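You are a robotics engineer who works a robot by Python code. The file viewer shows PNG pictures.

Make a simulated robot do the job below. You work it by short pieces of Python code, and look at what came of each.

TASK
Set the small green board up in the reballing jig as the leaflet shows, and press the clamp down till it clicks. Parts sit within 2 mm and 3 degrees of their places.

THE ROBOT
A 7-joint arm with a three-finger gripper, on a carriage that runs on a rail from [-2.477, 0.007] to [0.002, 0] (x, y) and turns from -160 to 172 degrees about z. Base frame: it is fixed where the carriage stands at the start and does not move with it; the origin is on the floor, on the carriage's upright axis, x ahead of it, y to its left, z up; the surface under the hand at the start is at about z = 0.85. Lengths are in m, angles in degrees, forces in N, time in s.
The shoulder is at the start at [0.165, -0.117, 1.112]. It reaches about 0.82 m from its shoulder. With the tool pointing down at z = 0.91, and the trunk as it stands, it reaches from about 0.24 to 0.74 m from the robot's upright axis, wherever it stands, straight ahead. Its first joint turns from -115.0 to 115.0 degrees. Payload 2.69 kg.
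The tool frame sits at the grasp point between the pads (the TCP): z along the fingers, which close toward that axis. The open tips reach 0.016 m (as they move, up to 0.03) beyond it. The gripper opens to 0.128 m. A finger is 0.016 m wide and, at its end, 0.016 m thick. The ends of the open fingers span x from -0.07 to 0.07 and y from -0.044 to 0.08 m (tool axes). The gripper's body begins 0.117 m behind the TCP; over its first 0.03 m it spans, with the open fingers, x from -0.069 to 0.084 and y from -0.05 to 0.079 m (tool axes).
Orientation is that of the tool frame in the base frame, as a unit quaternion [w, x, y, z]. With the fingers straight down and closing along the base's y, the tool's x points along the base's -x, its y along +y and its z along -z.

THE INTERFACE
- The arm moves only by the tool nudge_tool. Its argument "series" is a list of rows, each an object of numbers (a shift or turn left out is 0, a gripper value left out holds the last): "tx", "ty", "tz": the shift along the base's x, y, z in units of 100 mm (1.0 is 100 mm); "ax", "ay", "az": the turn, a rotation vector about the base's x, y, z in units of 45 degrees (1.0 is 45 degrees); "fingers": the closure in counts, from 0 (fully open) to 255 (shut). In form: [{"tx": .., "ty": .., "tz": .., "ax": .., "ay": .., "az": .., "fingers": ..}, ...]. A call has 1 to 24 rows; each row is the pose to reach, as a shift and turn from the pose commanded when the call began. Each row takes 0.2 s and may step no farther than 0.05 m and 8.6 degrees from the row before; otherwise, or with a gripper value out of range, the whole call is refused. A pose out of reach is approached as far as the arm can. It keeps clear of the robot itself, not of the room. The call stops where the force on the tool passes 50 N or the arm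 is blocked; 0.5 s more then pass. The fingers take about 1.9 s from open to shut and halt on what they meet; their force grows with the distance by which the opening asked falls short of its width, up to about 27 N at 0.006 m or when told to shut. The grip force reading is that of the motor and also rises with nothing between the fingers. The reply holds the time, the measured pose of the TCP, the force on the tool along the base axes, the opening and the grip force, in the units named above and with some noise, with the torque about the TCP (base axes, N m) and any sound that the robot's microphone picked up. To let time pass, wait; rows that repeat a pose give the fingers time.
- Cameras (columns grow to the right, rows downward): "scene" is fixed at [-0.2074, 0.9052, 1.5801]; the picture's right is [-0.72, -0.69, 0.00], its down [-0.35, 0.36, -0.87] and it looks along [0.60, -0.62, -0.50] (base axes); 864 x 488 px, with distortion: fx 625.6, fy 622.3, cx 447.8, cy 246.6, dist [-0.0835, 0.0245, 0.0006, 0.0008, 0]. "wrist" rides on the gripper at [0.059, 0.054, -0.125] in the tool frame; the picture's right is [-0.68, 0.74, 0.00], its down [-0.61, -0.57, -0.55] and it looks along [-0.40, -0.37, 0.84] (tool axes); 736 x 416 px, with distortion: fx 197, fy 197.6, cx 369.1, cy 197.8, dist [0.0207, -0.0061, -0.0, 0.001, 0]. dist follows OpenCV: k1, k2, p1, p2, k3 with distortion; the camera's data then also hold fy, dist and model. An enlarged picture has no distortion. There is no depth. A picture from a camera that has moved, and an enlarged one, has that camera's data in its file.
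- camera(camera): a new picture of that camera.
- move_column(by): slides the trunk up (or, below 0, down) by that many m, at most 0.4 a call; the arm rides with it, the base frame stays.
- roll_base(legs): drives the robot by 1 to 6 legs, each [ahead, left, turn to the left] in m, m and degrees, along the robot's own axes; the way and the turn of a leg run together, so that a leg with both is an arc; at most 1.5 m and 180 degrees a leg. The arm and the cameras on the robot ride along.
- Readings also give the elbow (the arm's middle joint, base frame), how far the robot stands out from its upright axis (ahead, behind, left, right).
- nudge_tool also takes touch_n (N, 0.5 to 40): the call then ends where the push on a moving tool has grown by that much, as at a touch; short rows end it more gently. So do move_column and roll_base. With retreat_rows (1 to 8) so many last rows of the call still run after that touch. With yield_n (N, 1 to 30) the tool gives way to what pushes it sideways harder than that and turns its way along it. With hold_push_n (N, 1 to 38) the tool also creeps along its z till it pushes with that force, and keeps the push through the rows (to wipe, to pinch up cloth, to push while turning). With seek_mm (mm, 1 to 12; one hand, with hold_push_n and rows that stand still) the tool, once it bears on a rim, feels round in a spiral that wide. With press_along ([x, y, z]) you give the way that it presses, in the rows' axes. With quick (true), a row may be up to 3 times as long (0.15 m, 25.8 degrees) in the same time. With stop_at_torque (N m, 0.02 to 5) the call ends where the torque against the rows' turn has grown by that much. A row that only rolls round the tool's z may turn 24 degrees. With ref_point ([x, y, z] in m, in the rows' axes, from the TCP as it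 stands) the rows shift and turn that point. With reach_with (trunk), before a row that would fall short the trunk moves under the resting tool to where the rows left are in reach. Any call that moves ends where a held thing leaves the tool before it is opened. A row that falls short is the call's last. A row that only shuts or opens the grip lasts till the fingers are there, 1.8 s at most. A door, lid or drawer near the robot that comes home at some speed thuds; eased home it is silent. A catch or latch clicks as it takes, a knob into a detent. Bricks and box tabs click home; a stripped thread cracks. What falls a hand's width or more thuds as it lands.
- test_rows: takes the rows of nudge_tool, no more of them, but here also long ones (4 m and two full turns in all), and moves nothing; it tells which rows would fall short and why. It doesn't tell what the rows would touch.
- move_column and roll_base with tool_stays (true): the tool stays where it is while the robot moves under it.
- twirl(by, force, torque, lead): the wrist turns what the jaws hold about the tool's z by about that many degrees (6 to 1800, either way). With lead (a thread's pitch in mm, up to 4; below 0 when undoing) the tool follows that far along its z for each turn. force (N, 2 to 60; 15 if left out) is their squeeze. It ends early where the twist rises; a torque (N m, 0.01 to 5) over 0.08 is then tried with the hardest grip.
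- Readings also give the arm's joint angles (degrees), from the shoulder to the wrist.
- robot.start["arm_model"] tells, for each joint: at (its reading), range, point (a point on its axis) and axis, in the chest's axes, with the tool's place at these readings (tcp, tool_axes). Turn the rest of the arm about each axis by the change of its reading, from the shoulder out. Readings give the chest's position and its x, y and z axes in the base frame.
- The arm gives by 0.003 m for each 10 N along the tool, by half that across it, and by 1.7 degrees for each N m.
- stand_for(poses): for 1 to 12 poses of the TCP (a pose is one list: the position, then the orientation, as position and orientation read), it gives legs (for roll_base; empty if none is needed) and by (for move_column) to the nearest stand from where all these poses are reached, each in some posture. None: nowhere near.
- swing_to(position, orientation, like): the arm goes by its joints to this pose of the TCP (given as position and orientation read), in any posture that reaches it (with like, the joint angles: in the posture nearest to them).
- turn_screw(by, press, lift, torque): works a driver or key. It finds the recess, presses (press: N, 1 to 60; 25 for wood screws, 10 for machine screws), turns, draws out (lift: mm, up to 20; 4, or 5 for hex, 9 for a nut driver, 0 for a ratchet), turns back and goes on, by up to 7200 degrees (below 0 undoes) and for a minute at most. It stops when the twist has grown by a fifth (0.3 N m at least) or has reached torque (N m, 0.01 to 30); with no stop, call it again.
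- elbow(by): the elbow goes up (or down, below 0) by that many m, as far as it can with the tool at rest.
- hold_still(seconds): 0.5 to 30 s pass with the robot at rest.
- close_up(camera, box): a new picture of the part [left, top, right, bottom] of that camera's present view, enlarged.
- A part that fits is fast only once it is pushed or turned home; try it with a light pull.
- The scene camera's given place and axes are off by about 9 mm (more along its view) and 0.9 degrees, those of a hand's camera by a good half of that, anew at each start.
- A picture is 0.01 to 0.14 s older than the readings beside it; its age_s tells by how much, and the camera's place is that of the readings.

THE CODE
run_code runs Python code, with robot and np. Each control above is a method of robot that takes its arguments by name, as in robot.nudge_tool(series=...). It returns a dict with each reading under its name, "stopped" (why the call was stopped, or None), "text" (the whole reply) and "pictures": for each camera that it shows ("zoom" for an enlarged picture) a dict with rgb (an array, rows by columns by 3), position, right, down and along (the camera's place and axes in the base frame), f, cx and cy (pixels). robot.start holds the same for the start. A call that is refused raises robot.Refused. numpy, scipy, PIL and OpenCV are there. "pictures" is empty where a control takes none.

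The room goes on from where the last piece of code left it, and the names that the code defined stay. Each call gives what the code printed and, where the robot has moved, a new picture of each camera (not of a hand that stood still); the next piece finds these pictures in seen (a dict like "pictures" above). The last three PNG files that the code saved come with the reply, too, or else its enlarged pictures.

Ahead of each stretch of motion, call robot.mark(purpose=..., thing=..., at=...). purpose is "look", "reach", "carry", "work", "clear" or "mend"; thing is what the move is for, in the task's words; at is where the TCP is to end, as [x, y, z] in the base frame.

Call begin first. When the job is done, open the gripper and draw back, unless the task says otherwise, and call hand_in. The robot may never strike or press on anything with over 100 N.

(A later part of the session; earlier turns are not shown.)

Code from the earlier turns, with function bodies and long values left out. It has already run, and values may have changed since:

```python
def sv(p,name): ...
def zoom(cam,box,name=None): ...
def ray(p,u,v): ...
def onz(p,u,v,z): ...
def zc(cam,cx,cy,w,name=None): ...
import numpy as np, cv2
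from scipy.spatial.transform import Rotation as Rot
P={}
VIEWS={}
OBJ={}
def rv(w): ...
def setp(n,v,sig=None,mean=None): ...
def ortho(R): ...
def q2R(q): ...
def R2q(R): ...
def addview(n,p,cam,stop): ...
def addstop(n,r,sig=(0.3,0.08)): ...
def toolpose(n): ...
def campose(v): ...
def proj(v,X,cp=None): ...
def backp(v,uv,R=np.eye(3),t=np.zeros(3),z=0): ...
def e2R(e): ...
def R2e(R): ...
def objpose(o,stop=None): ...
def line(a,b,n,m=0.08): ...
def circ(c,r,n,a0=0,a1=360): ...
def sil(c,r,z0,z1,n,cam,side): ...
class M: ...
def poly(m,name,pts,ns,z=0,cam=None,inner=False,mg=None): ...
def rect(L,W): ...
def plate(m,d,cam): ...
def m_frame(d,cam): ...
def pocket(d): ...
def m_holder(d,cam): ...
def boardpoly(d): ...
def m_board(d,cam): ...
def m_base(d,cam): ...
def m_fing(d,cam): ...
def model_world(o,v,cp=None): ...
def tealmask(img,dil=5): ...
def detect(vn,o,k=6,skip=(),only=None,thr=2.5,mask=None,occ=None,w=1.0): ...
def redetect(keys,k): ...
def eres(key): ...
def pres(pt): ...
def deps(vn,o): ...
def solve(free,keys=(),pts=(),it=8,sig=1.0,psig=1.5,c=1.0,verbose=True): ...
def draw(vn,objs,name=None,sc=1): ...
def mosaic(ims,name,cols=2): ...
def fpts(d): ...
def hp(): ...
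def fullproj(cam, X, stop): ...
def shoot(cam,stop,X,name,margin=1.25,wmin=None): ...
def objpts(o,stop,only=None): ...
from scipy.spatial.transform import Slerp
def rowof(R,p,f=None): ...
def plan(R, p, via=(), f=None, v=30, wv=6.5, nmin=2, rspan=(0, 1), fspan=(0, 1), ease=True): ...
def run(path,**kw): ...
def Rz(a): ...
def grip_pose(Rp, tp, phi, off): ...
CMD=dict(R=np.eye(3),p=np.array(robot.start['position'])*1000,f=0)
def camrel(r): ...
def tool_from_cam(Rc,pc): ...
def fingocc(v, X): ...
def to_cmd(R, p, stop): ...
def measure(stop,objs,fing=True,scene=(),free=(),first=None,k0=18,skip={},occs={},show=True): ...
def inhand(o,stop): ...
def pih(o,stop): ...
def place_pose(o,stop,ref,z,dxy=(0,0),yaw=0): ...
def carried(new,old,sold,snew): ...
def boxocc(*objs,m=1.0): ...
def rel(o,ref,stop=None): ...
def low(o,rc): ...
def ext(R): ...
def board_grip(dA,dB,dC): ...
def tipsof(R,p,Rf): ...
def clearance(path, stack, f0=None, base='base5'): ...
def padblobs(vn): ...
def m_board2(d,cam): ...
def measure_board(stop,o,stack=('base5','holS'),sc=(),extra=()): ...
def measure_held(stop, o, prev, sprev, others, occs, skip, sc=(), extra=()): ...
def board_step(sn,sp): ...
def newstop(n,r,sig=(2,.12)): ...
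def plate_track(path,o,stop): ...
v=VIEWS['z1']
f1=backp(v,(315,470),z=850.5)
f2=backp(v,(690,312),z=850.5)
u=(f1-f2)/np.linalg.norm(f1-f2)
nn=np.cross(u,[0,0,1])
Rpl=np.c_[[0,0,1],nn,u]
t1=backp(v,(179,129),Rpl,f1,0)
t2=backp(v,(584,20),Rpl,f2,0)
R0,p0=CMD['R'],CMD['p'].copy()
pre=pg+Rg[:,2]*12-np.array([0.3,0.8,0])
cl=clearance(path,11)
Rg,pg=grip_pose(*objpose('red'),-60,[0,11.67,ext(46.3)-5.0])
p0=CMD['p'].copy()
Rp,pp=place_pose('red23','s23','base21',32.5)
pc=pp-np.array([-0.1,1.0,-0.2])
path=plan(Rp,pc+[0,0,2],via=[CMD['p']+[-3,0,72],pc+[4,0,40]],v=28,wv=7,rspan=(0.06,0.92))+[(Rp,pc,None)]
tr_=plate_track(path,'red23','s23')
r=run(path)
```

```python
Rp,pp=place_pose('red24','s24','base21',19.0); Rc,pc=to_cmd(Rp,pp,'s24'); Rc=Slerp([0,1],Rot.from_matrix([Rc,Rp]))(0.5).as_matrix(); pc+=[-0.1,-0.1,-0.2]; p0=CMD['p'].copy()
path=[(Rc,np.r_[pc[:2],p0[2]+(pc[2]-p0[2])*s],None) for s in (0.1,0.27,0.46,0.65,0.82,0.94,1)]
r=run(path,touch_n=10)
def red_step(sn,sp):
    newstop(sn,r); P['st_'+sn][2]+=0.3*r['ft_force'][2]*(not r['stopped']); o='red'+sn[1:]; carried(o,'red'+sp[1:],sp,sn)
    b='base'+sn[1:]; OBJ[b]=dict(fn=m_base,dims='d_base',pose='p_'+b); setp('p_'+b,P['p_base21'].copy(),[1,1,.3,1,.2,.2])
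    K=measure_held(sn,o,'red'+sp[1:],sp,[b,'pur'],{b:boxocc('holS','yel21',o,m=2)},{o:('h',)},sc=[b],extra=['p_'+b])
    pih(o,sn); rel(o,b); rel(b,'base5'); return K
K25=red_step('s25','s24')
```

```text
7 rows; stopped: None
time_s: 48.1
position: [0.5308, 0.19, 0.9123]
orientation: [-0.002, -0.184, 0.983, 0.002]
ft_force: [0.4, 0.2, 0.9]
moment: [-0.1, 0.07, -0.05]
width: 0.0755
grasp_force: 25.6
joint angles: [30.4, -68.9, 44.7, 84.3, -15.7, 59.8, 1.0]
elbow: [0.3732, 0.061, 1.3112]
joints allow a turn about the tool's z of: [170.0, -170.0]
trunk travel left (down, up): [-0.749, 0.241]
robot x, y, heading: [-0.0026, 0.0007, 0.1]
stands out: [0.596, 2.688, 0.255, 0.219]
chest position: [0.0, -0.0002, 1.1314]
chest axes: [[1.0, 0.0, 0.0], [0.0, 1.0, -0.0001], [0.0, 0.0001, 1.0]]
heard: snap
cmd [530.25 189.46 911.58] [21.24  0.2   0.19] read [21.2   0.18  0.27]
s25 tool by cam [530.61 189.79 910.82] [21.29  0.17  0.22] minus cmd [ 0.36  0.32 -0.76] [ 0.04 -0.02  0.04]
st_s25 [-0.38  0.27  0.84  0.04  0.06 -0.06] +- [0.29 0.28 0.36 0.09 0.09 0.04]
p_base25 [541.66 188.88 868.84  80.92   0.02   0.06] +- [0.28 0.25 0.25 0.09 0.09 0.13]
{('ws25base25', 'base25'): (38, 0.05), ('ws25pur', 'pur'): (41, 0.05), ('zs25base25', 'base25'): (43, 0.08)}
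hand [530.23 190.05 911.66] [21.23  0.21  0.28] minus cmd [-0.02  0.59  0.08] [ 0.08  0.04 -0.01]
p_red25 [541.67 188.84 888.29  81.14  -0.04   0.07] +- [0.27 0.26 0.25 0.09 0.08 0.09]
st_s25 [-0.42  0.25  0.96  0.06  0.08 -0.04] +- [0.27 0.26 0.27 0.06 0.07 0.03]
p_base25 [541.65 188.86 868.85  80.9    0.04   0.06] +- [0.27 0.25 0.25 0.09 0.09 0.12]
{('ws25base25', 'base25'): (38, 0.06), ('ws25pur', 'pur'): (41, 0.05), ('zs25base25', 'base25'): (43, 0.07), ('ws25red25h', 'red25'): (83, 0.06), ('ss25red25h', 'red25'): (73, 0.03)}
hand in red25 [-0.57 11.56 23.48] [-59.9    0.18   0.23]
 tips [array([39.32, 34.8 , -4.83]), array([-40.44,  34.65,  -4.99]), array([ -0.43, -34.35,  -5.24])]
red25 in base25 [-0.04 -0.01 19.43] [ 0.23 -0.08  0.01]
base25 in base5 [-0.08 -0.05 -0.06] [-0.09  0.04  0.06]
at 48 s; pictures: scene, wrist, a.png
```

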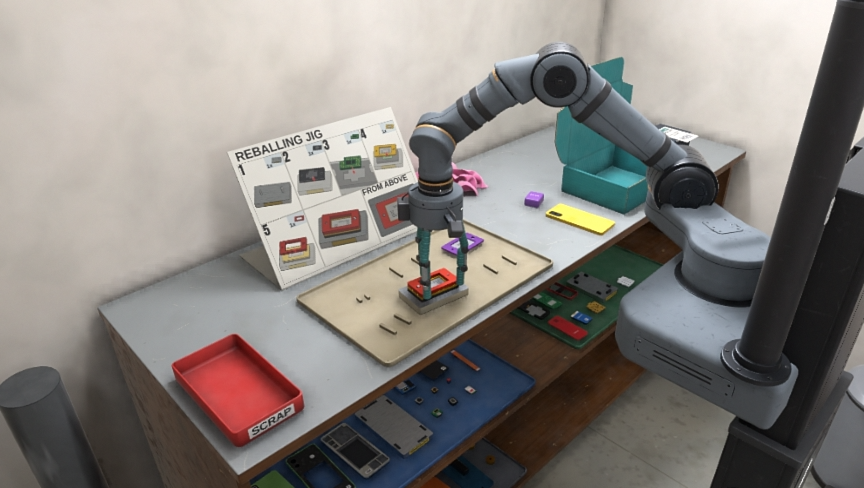

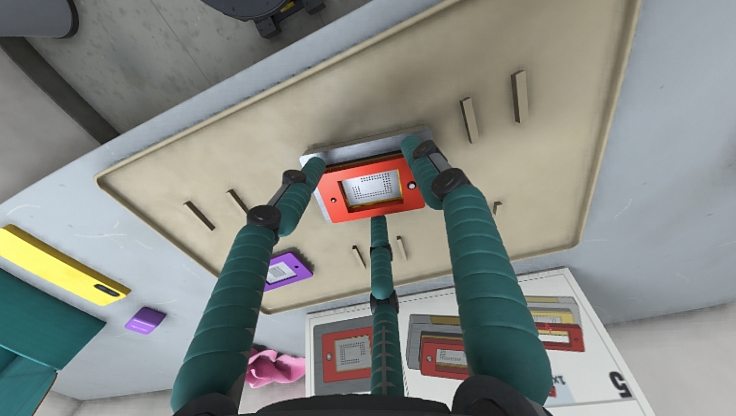

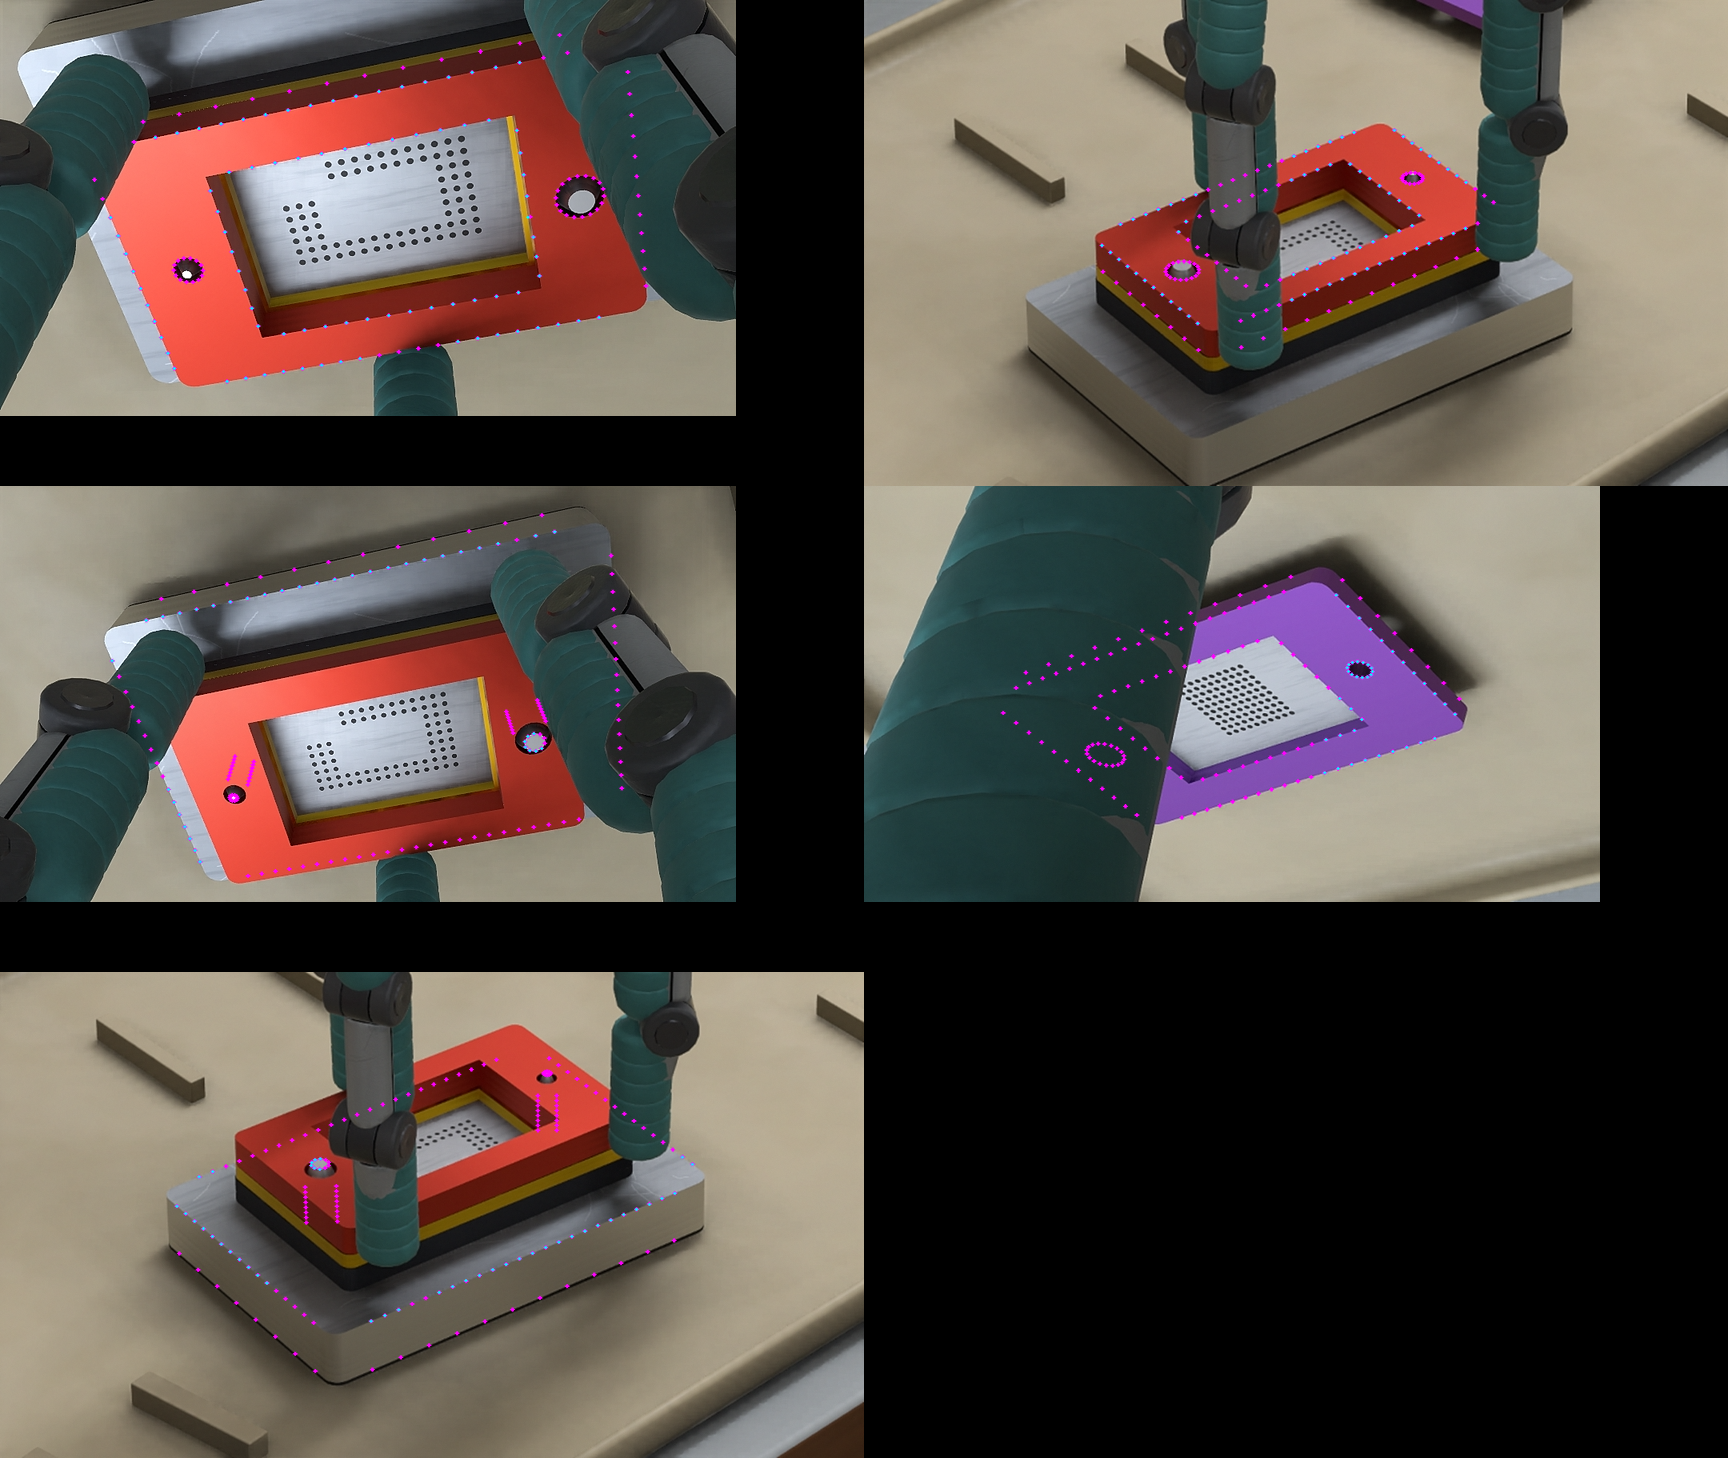

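```python
R0,pS=CMD['R'],CMD['p'].copy()
robot.mark(purpose='work',thing='red clamp: press it down till it clicks',at=list((pS-[0,0,0.5])/1000))
r=run([(R0,pS-[0,0,d],None) for d in (1.2,2.7,4.1,5.0)])
K26=red_step('s26','s25')
```

```text
4 rows; stopped: None
time_s: 49.0
position: [0.5308, 0.1901, 0.9122]
orientation: [-0.001, -0.184, 0.983, 0.002]
ft_force: [-0.3, -0.3, 12.3]
moment: [-0.13, 0.15, 0.02]
width: 0.0755
grasp_force: 25.7
joint angles: [30.2, -68.7, 44.8, 84.1, -15.7, 59.9, 1.0]
elbow: [0.371, 0.0632, 1.3127]
joints allow a turn about the tool's z of: [170.0, -170.0]
trunk travel left (down, up): [-0.749, 0.241]
robot x, y, heading: [-0.0026, 0.0007, 0.1]
stands out: [0.596, 2.688, 0.255, 0.219]
chest position: [-0.0019, -0.0001, 1.133]
chest axes: [[1.0, 0.0, 0.0009], [0.0, 1.0, 0.0004], [-0.0009, -0.0004, 1.0]]
cmd [530.25 189.46 906.58] [21.24  0.2   0.19] read [21.2   0.07  0.25]
s26 tool by cam [530.55 189.86 910.85] [21.27  0.15  0.21] minus cmd [0.31 0.4  4.27] [ 0.04 -0.04  0.03]
st_s26 [-0.35  0.24  0.71  0.04  0.06 -0.06] +- [0.29 0.28 0.36 0.09 0.09 0.04]
p_base26 [541.66 188.87 868.83  80.92   0.02   0.04] +- [0.28 0.25 0.25 0.1  0.09 0.13]
{('ws26base26', 'base26'): (38, 0.04), ('ws26pur', 'pur'): (41, 0.07), ('zs26base26', 'base26'): (42, 0.05)}
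hand [530.21 190.1  911.57] [21.21  0.19  0.27] minus cmd [-0.04  0.64  4.99] [ 0.07  0.02 -0.03]
p_red26 [541.69 188.83 888.08  81.14  -0.05   0.03] +- [0.27 0.26 0.25 0.09 0.08 0.09]
st_s26 [-0.37  0.19  0.72  0.04  0.07 -0.04] +- [0.27 0.26 0.27 0.06 0.07 0.03]
p_base26 [541.64 188.85 868.83  80.92   0.03   0.05] +- [0.27 0.25 0.25 0.09 0.09 0.13]
{('ws26base26', 'base26'): (38, 0.05), ('ws26pur', 'pur'): (41, 0.06), ('zs26base26', 'base26'): (42, 0.08), ('ws26red26h', 'red26'): (83, 0.05), ('ss26red26h', 'red26'): (73, 0.04)}
hand in red26 [-0.55 11.57 23.49] [-59.91   0.2    0.22]
 tips [array([39.34, 34.8 , -4.83]), array([-40.43,  34.67,  -4.96]), array([ -0.43, -34.34,  -5.23])]
red26 in base26 [-0.02 -0.04 19.25] [ 0.21 -0.08 -0.02]
base26 in base5 [-0.09 -0.05 -0.09] [-0.07  0.03  0.05]
at 49 s; pictures: scene, wrist, a.png
```

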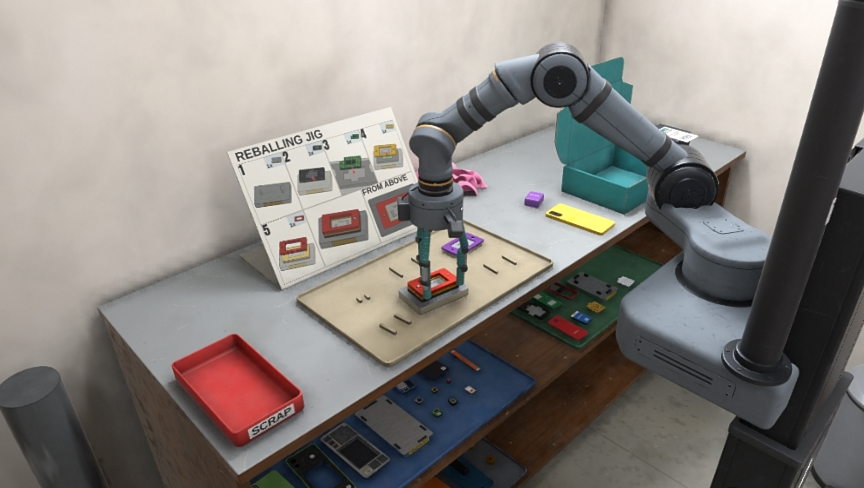

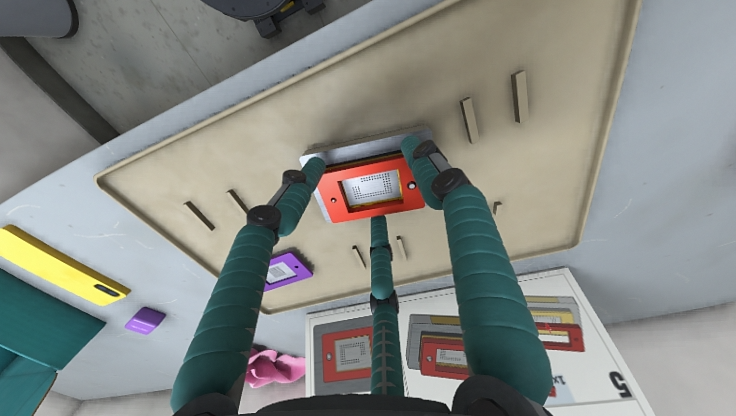

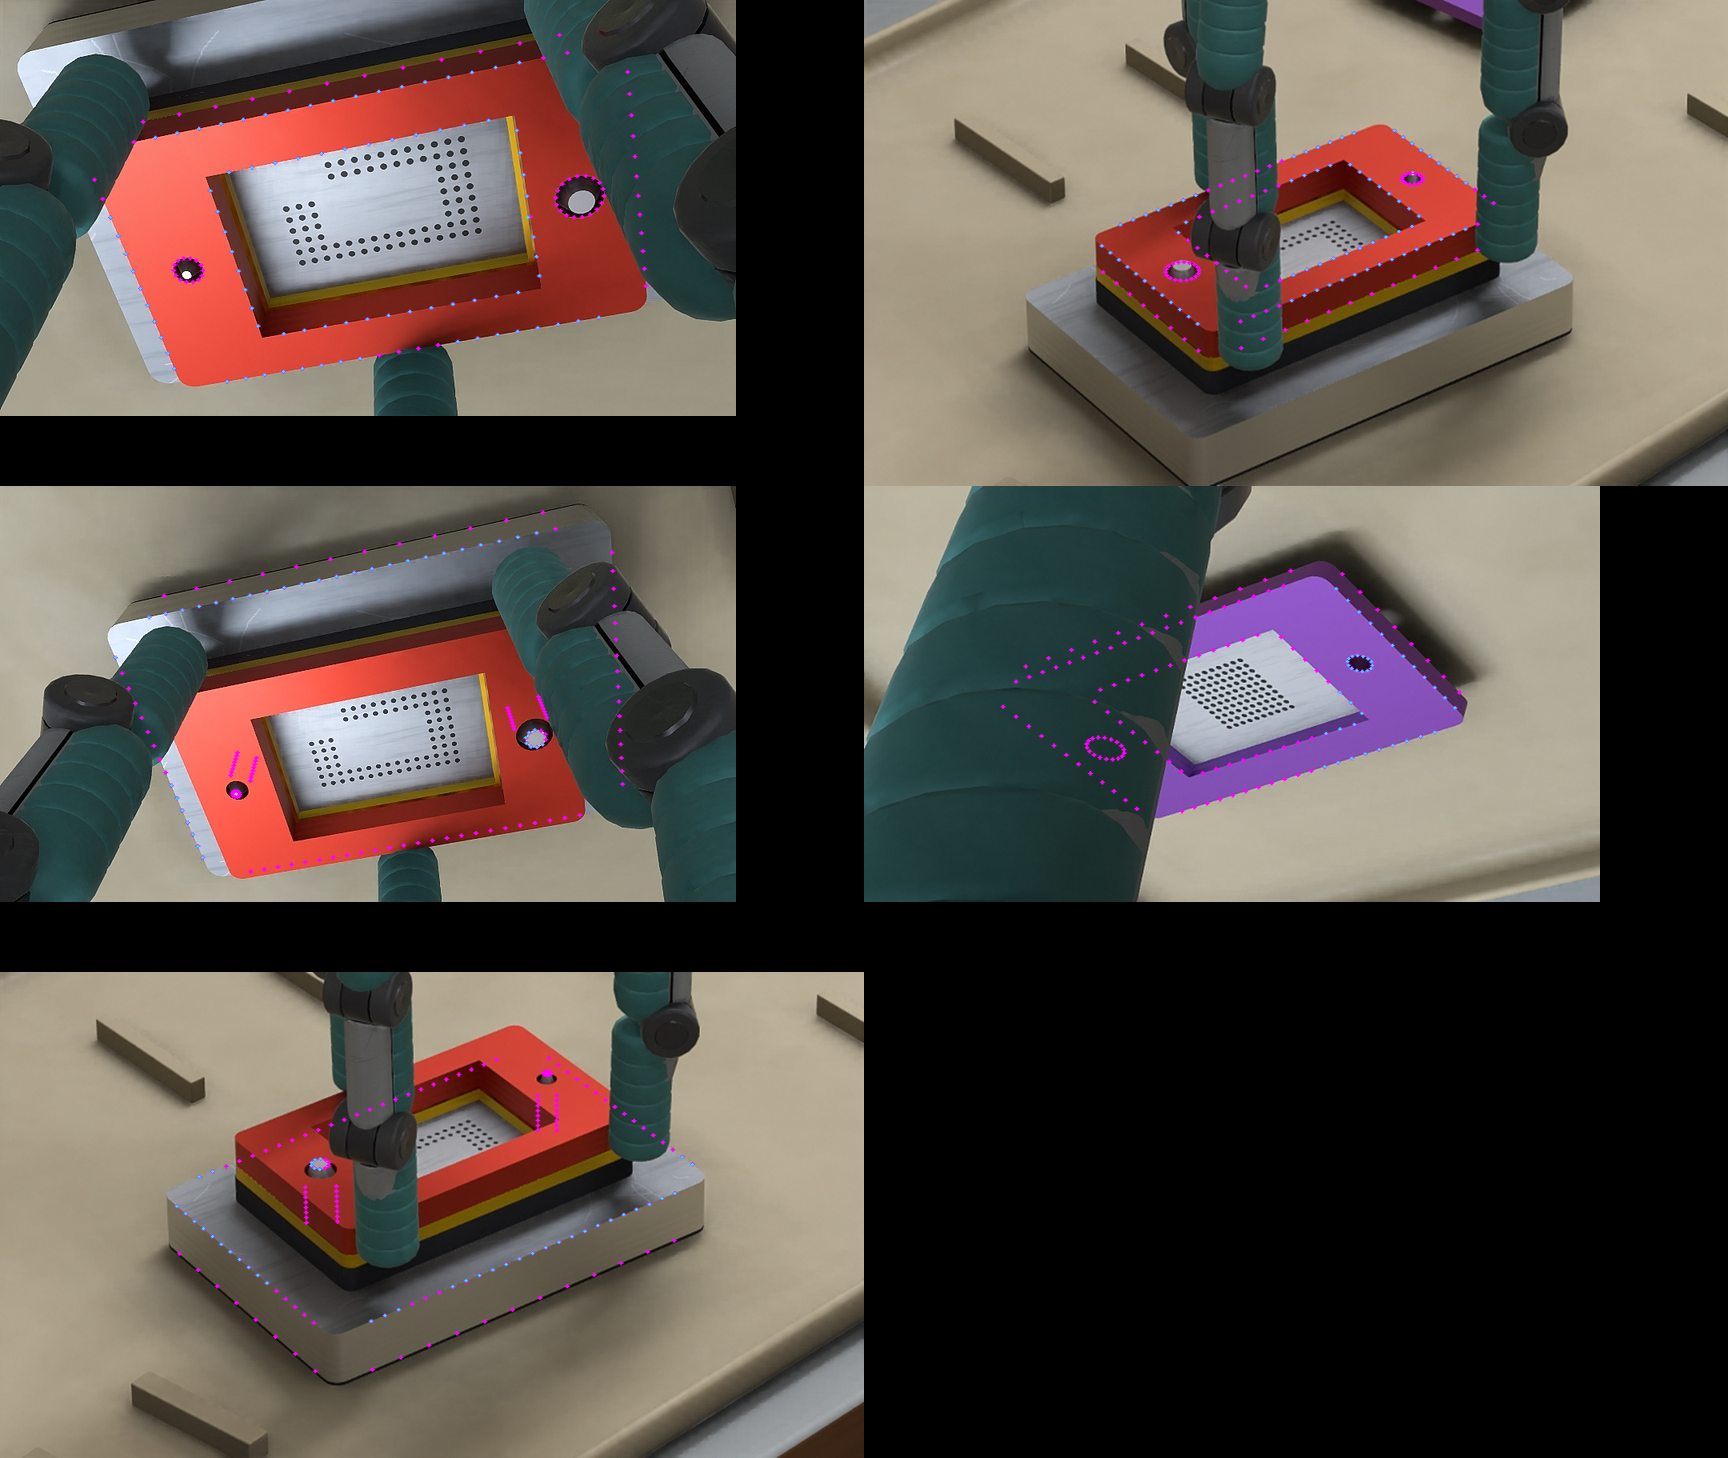

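```python
robot.mark(purpose='work',thing='red clamp: light pull to check that it holds',at=list((pS+[0,0,0.3])/1000))
r=run([(R0,pS+[0,0,d],None) for d in (-2.5,0,1.4,1.4,1.4)])
K27=red_step('s27','s26')
```

```text
5 rows; stopped: None
time_s: 50.1
position: [0.5308, 0.19, 0.9123]
orientation: [-0.002, -0.184, 0.983, 0.002]
ft_force: [2.0, 2.5, -4.5]
mean force: [1.8, 1.75, -4.08]
moment: [-0.02, 0.07, -0.02]
width: 0.0755
grasp_force: 25.2
joint angles: [30.4, -69.0, 44.5, 84.5, -15.7, 59.7, 1.0]
elbow: [0.3715, 0.0623, 1.3128]
joints allow a turn about the tool's z of: [170.0, -170.0]
trunk travel left (down, up): [-0.749, 0.241]
robot x, y, heading: [-0.0026, 0.0007, 0.1]
stands out: [0.596, 2.688, 0.255, 0.219]
chest position: [0.0005, -0.001, 1.1315]
chest axes: [[1.0, 0.0001, -0.0006], [-0.0001, 1.0, -0.0004], [0.0006, 0.0004, 1.0]]
cmd [530.25 189.46 912.98] [21.24  0.2   0.19] read [21.2   0.18  0.27]
s27 tool by cam [530.58 189.77 910.91] [21.28  0.18  0.22] minus cmd [ 0.33  0.31 -2.07] [ 0.03 -0.    0.04]
st_s27 [-0.36  0.3   0.67  0.04  0.05 -0.03] +- [0.29 0.28 0.36 0.09 0.09 0.04]
p_base27 [541.66 188.87 868.85  80.95   0.     0.05] +- [0.28 0.25 0.25 0.09 0.09 0.13]
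{('ws27base27', 'base27'): (38, 0.05), ('ws27pur', 'pur'): (41, 0.06), ('zs27base27', 'base27'): (43, 0.07)}
hand [530.22 190.07 911.58] [21.25  0.22  0.28] minus cmd [-0.03  0.61 -1.41] [0.07 0.05 0.01]
p_red27 [541.69 188.82 888.11  81.17  -0.05   0.06] +- [0.27 0.26 0.25 0.09 0.08 0.09]
st_s27 [-0.39  0.25  0.71  0.05  0.06 -0.02] +- [0.27 0.26 0.27 0.06 0.07 0.03]
p_base27 [541.64 188.85 868.85  80.95   0.02   0.05] +- [0.27 0.25 0.25 0.09 0.09 0.12]
{('ws27base27', 'base27'): (38, 0.04), ('ws27pur', 'pur'): (41, 0.05), ('zs27base27', 'base27'): (43, 0.07), ('ws27red27h', 'red27'): (83, 0.05), ('ss27red27h', 'red27'): (73, 0.03)}
hand in red27 [-0.55 11.58 23.5 ] [-59.9    0.19   0.22]
 tips [array([39.33, 34.81, -4.83]), array([-40.43,  34.67,  -4.96]), array([ -0.43, -34.34,  -5.22])]
red27 in base27 [-0.03 -0.03 19.26] [ 0.22 -0.07  0.01]
base27 in base5 [-0.09 -0.05 -0.06] [-0.05  0.02  0.05]
at 50 s; pictures: scene, wrist, a.png
```

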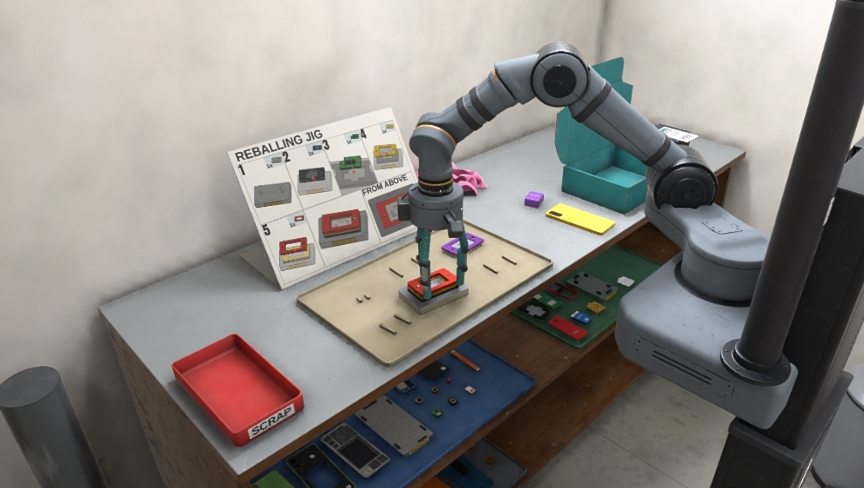

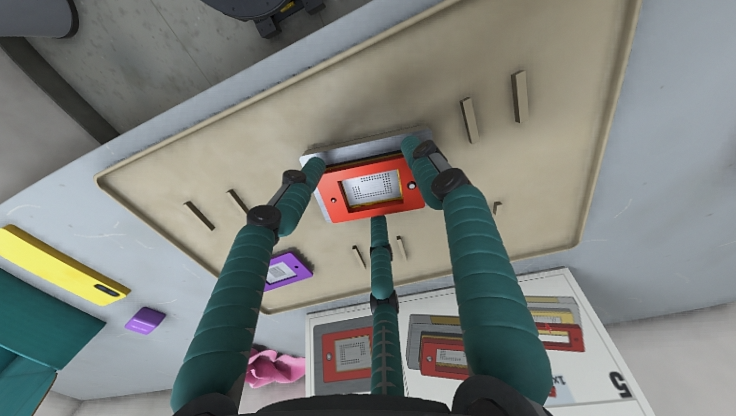

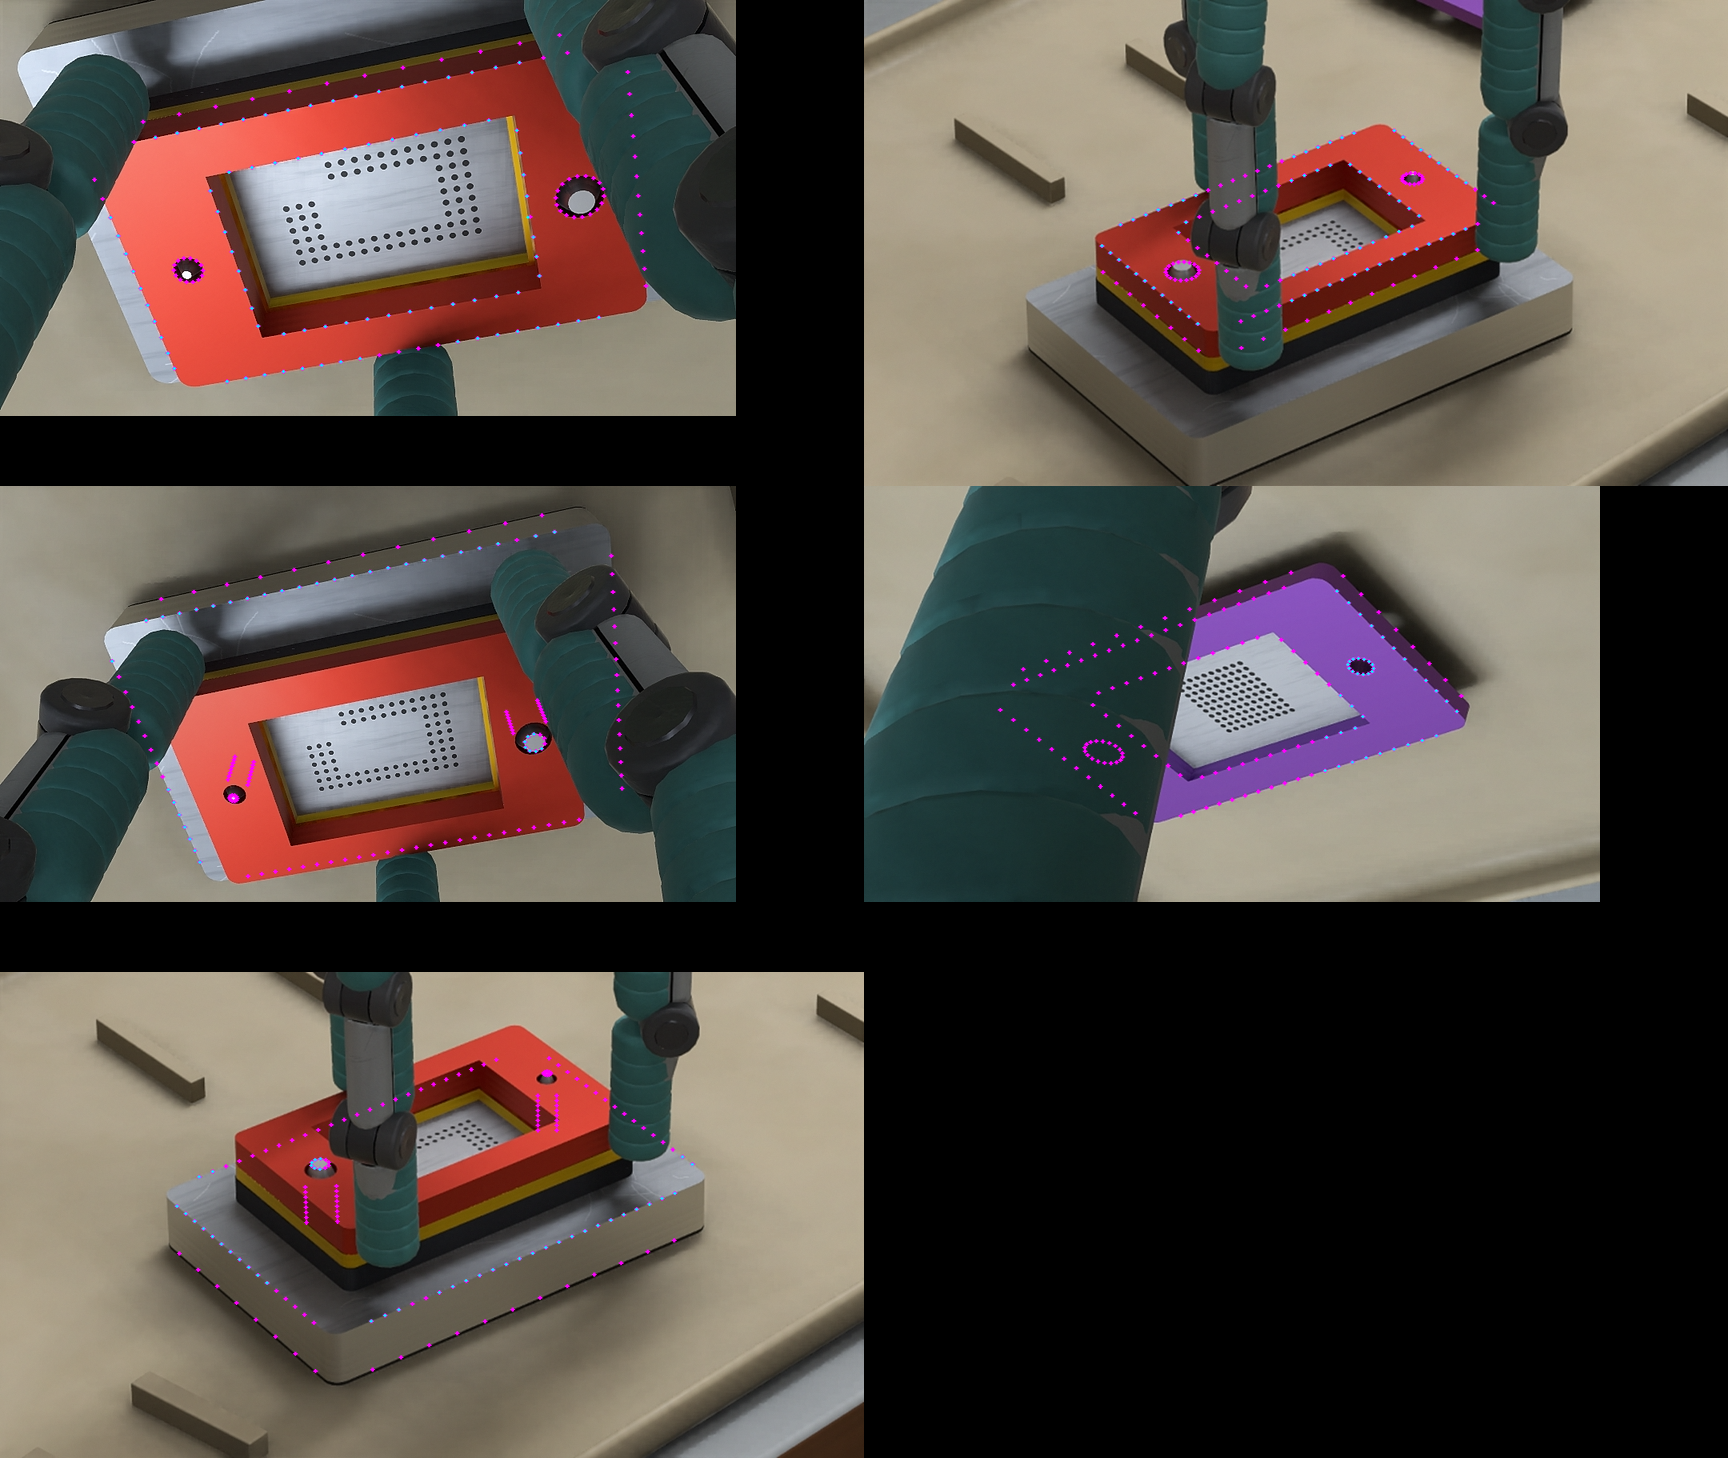

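```python
robot.mark(purpose='clear',thing='red clamp and the jig',at=list((pS+[0,0,120])/1000))
r=run([(R0,pS,118),(R0,pS,80)]+[(R0,pS+[0,0,d],f) for d,f in ((5,70),(18,55),(40,35),(66,15),(92,0),(111,0),(120,0))])
newstop('s28',r)
OBJ['redS']=dict(fn=m_frame,dims='d_red',pose='p_redS'); setp('p_redS',P['p_red27'].copy())
K28=measure('s28',['redS','base27','pur'],scene=['redS','base27','pur'],free=['p_redS'],occs={'base27':boxocc('holS','yel21','redS',m=2)},skip={'redS':('h',)},fing=False,show=False,k0=9)
rel('redS','base27'); print('purple',P['p_pur'])
zf=zc('scene',434,288,95); mosaic([zf['rgb'],VIEWS['ws28base27']['img'],draw('zs28redS',['redS']),draw('zs28pur',['pur'])],'a.png')
now=robot.camera(camera='scene')['pictures']['scene']['rgb']; mosaic([robot.start['pictures']['scene']['rgb'],now],'b.png')
```

```text
9 rows; stopped: None
time_s: 52.6
position: [0.5311, 0.1884, 1.0331]
orientation: [-0.002, -0.184, 0.983, 0.002]
ft_force: [-0.7, 0.6, -0.7]
moment: [-0.02, 0.0, 0.0]
width: 0.1275
grasp_force: 0.1
joint angles: [22.6, -59.7, 31.5, 78.1, -23.8, 83.6, -8.2]
elbow: [0.3474, 0.0498, 1.3567]
joints allow a turn about the tool's z of: [180.0, -160.0]
trunk travel left (down, up): [-0.749, 0.241]
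robot x, y, heading: [-0.0026, 0.0007, 0.1]
stands out: [0.62, 2.688, 0.274, 0.218]
chest position: [-0.0001, 0.0006, 1.1319]
chest axes: [[1.0, 0.0, -0.0001], [0.0, 1.0, -0.0001], [0.0001, 0.0001, 1.0]]
cmd [ 530.25  189.46 1031.58] [21.24  0.2   0.19] read [21.2   0.18  0.27]
s28 tool by cam [ 531.47  188.44 1033.31] [21.13  0.22  0.27] minus cmd [ 1.22 -1.02  1.73] [ 0.07  0.06 -0.12]
st_s28 [-0.74  1.24 -0.59  0.1   0.02  0.03] +- [0.19 0.13 0.15 0.04 0.07 0.02]
p_redS [541.73 188.82 888.09  81.14  -0.04   0.06] +- [0.06 0.06 0.06 0.08 0.08 0.09]
{('ws28redS', 'redS'): (104, 0.08), ('ws28base27', 'base27'): (90, 0.1), ('ws28pur', 'pur'): (136, 0.06), ('zs28redS', 'redS'): (104, 0.1), ('zs28base27', 'base27'): (57, 0.05), ('zs28pur', 'pur'): (136, 0.05)}
hand [ 530.73  189.69 1032.73] [21.16  0.21  0.37] minus cmd [0.49 0.23 1.14] [ 0.16  0.07 -0.08]
redS in base27 [-0.02 -0.07 19.24] [ 0.19 -0.06  0.01]
purple [631.9279   8.602  863.7909 -86.1922   0.02    -0.0534]
at 53 s; pictures: scene, wrist, a.png, b.png
```

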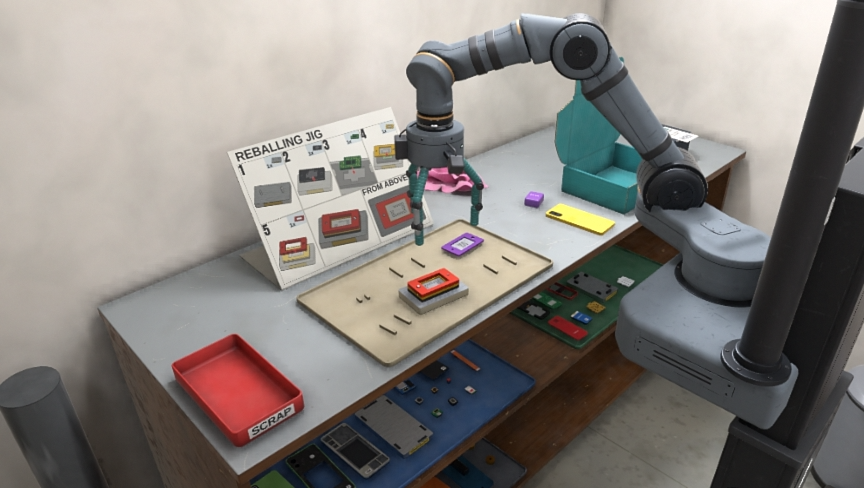

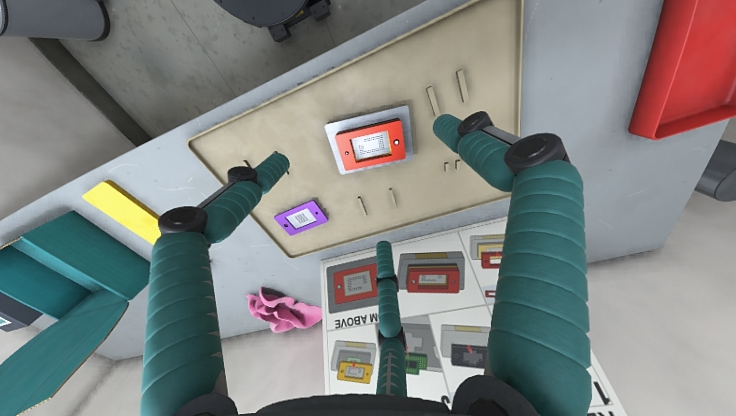

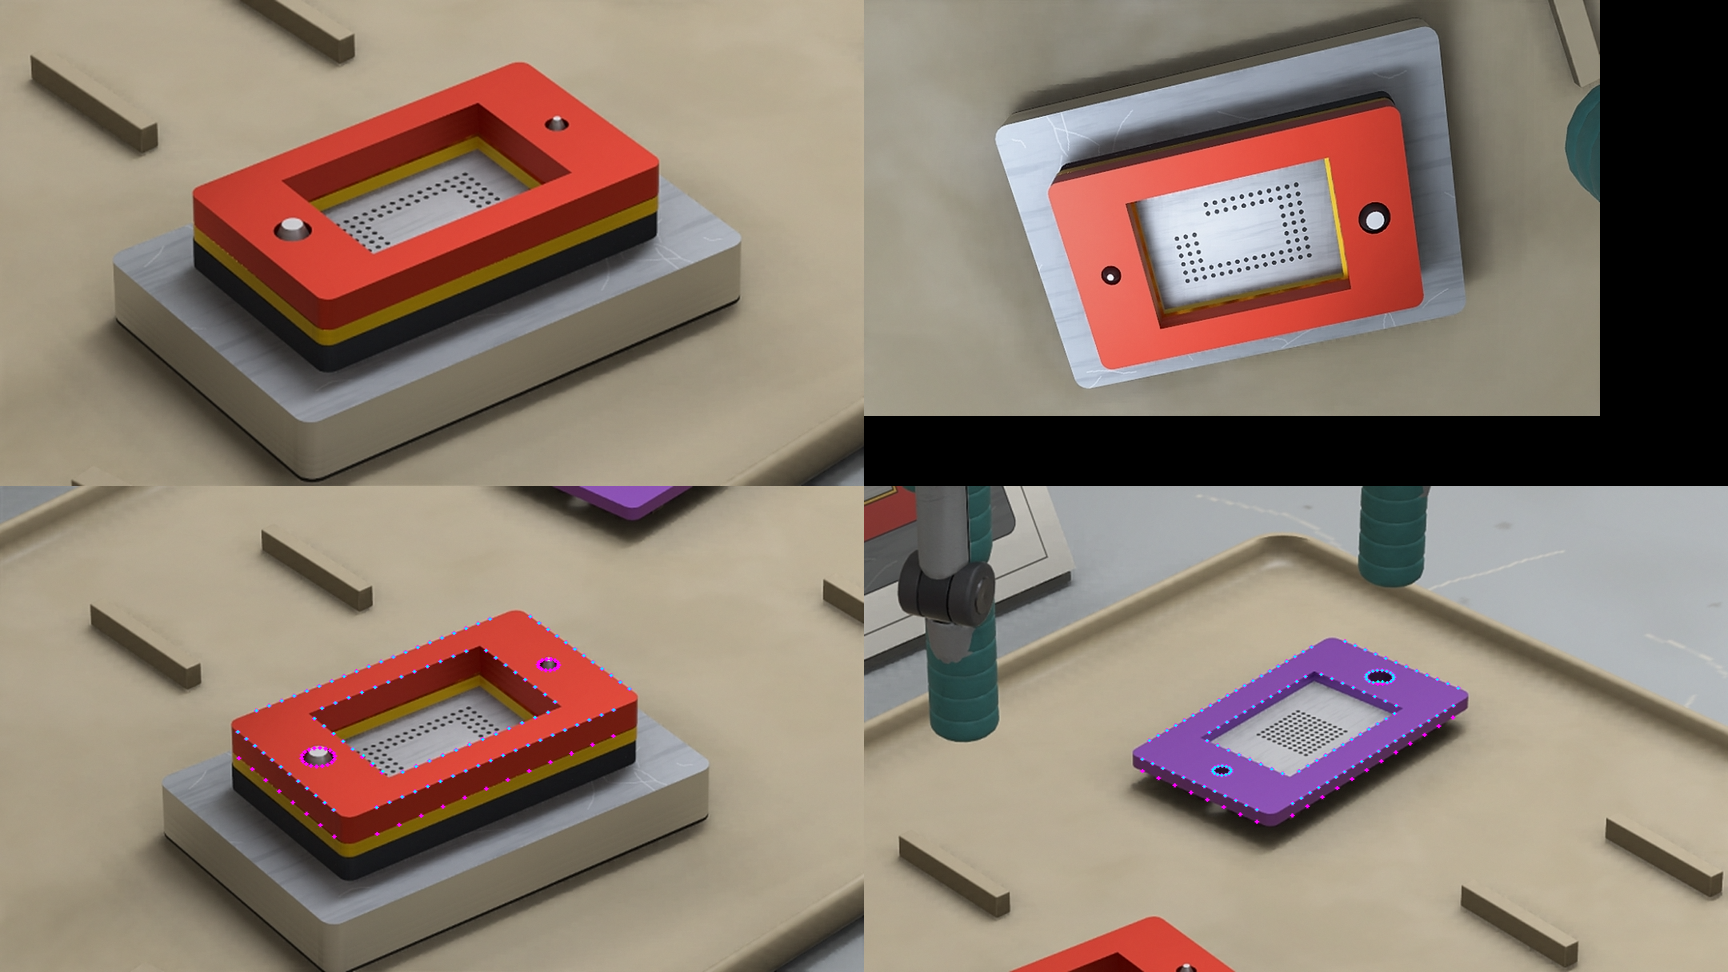

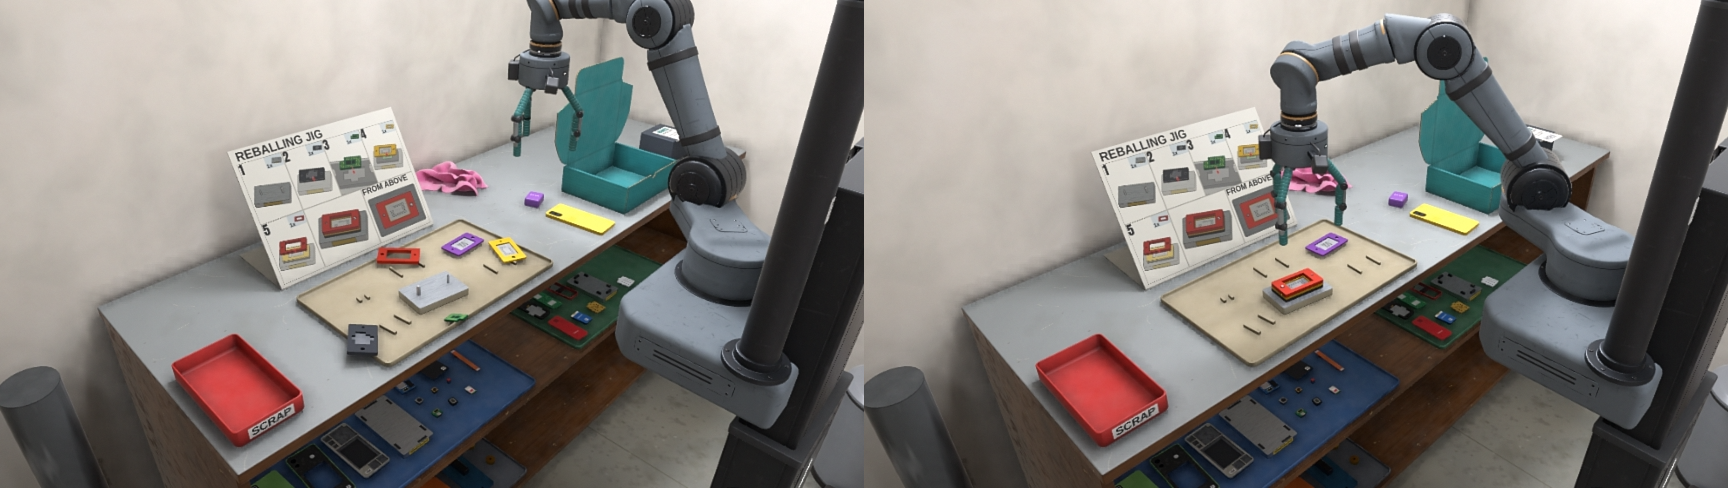

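Request:
hand_in()

```text
Handed in.
```

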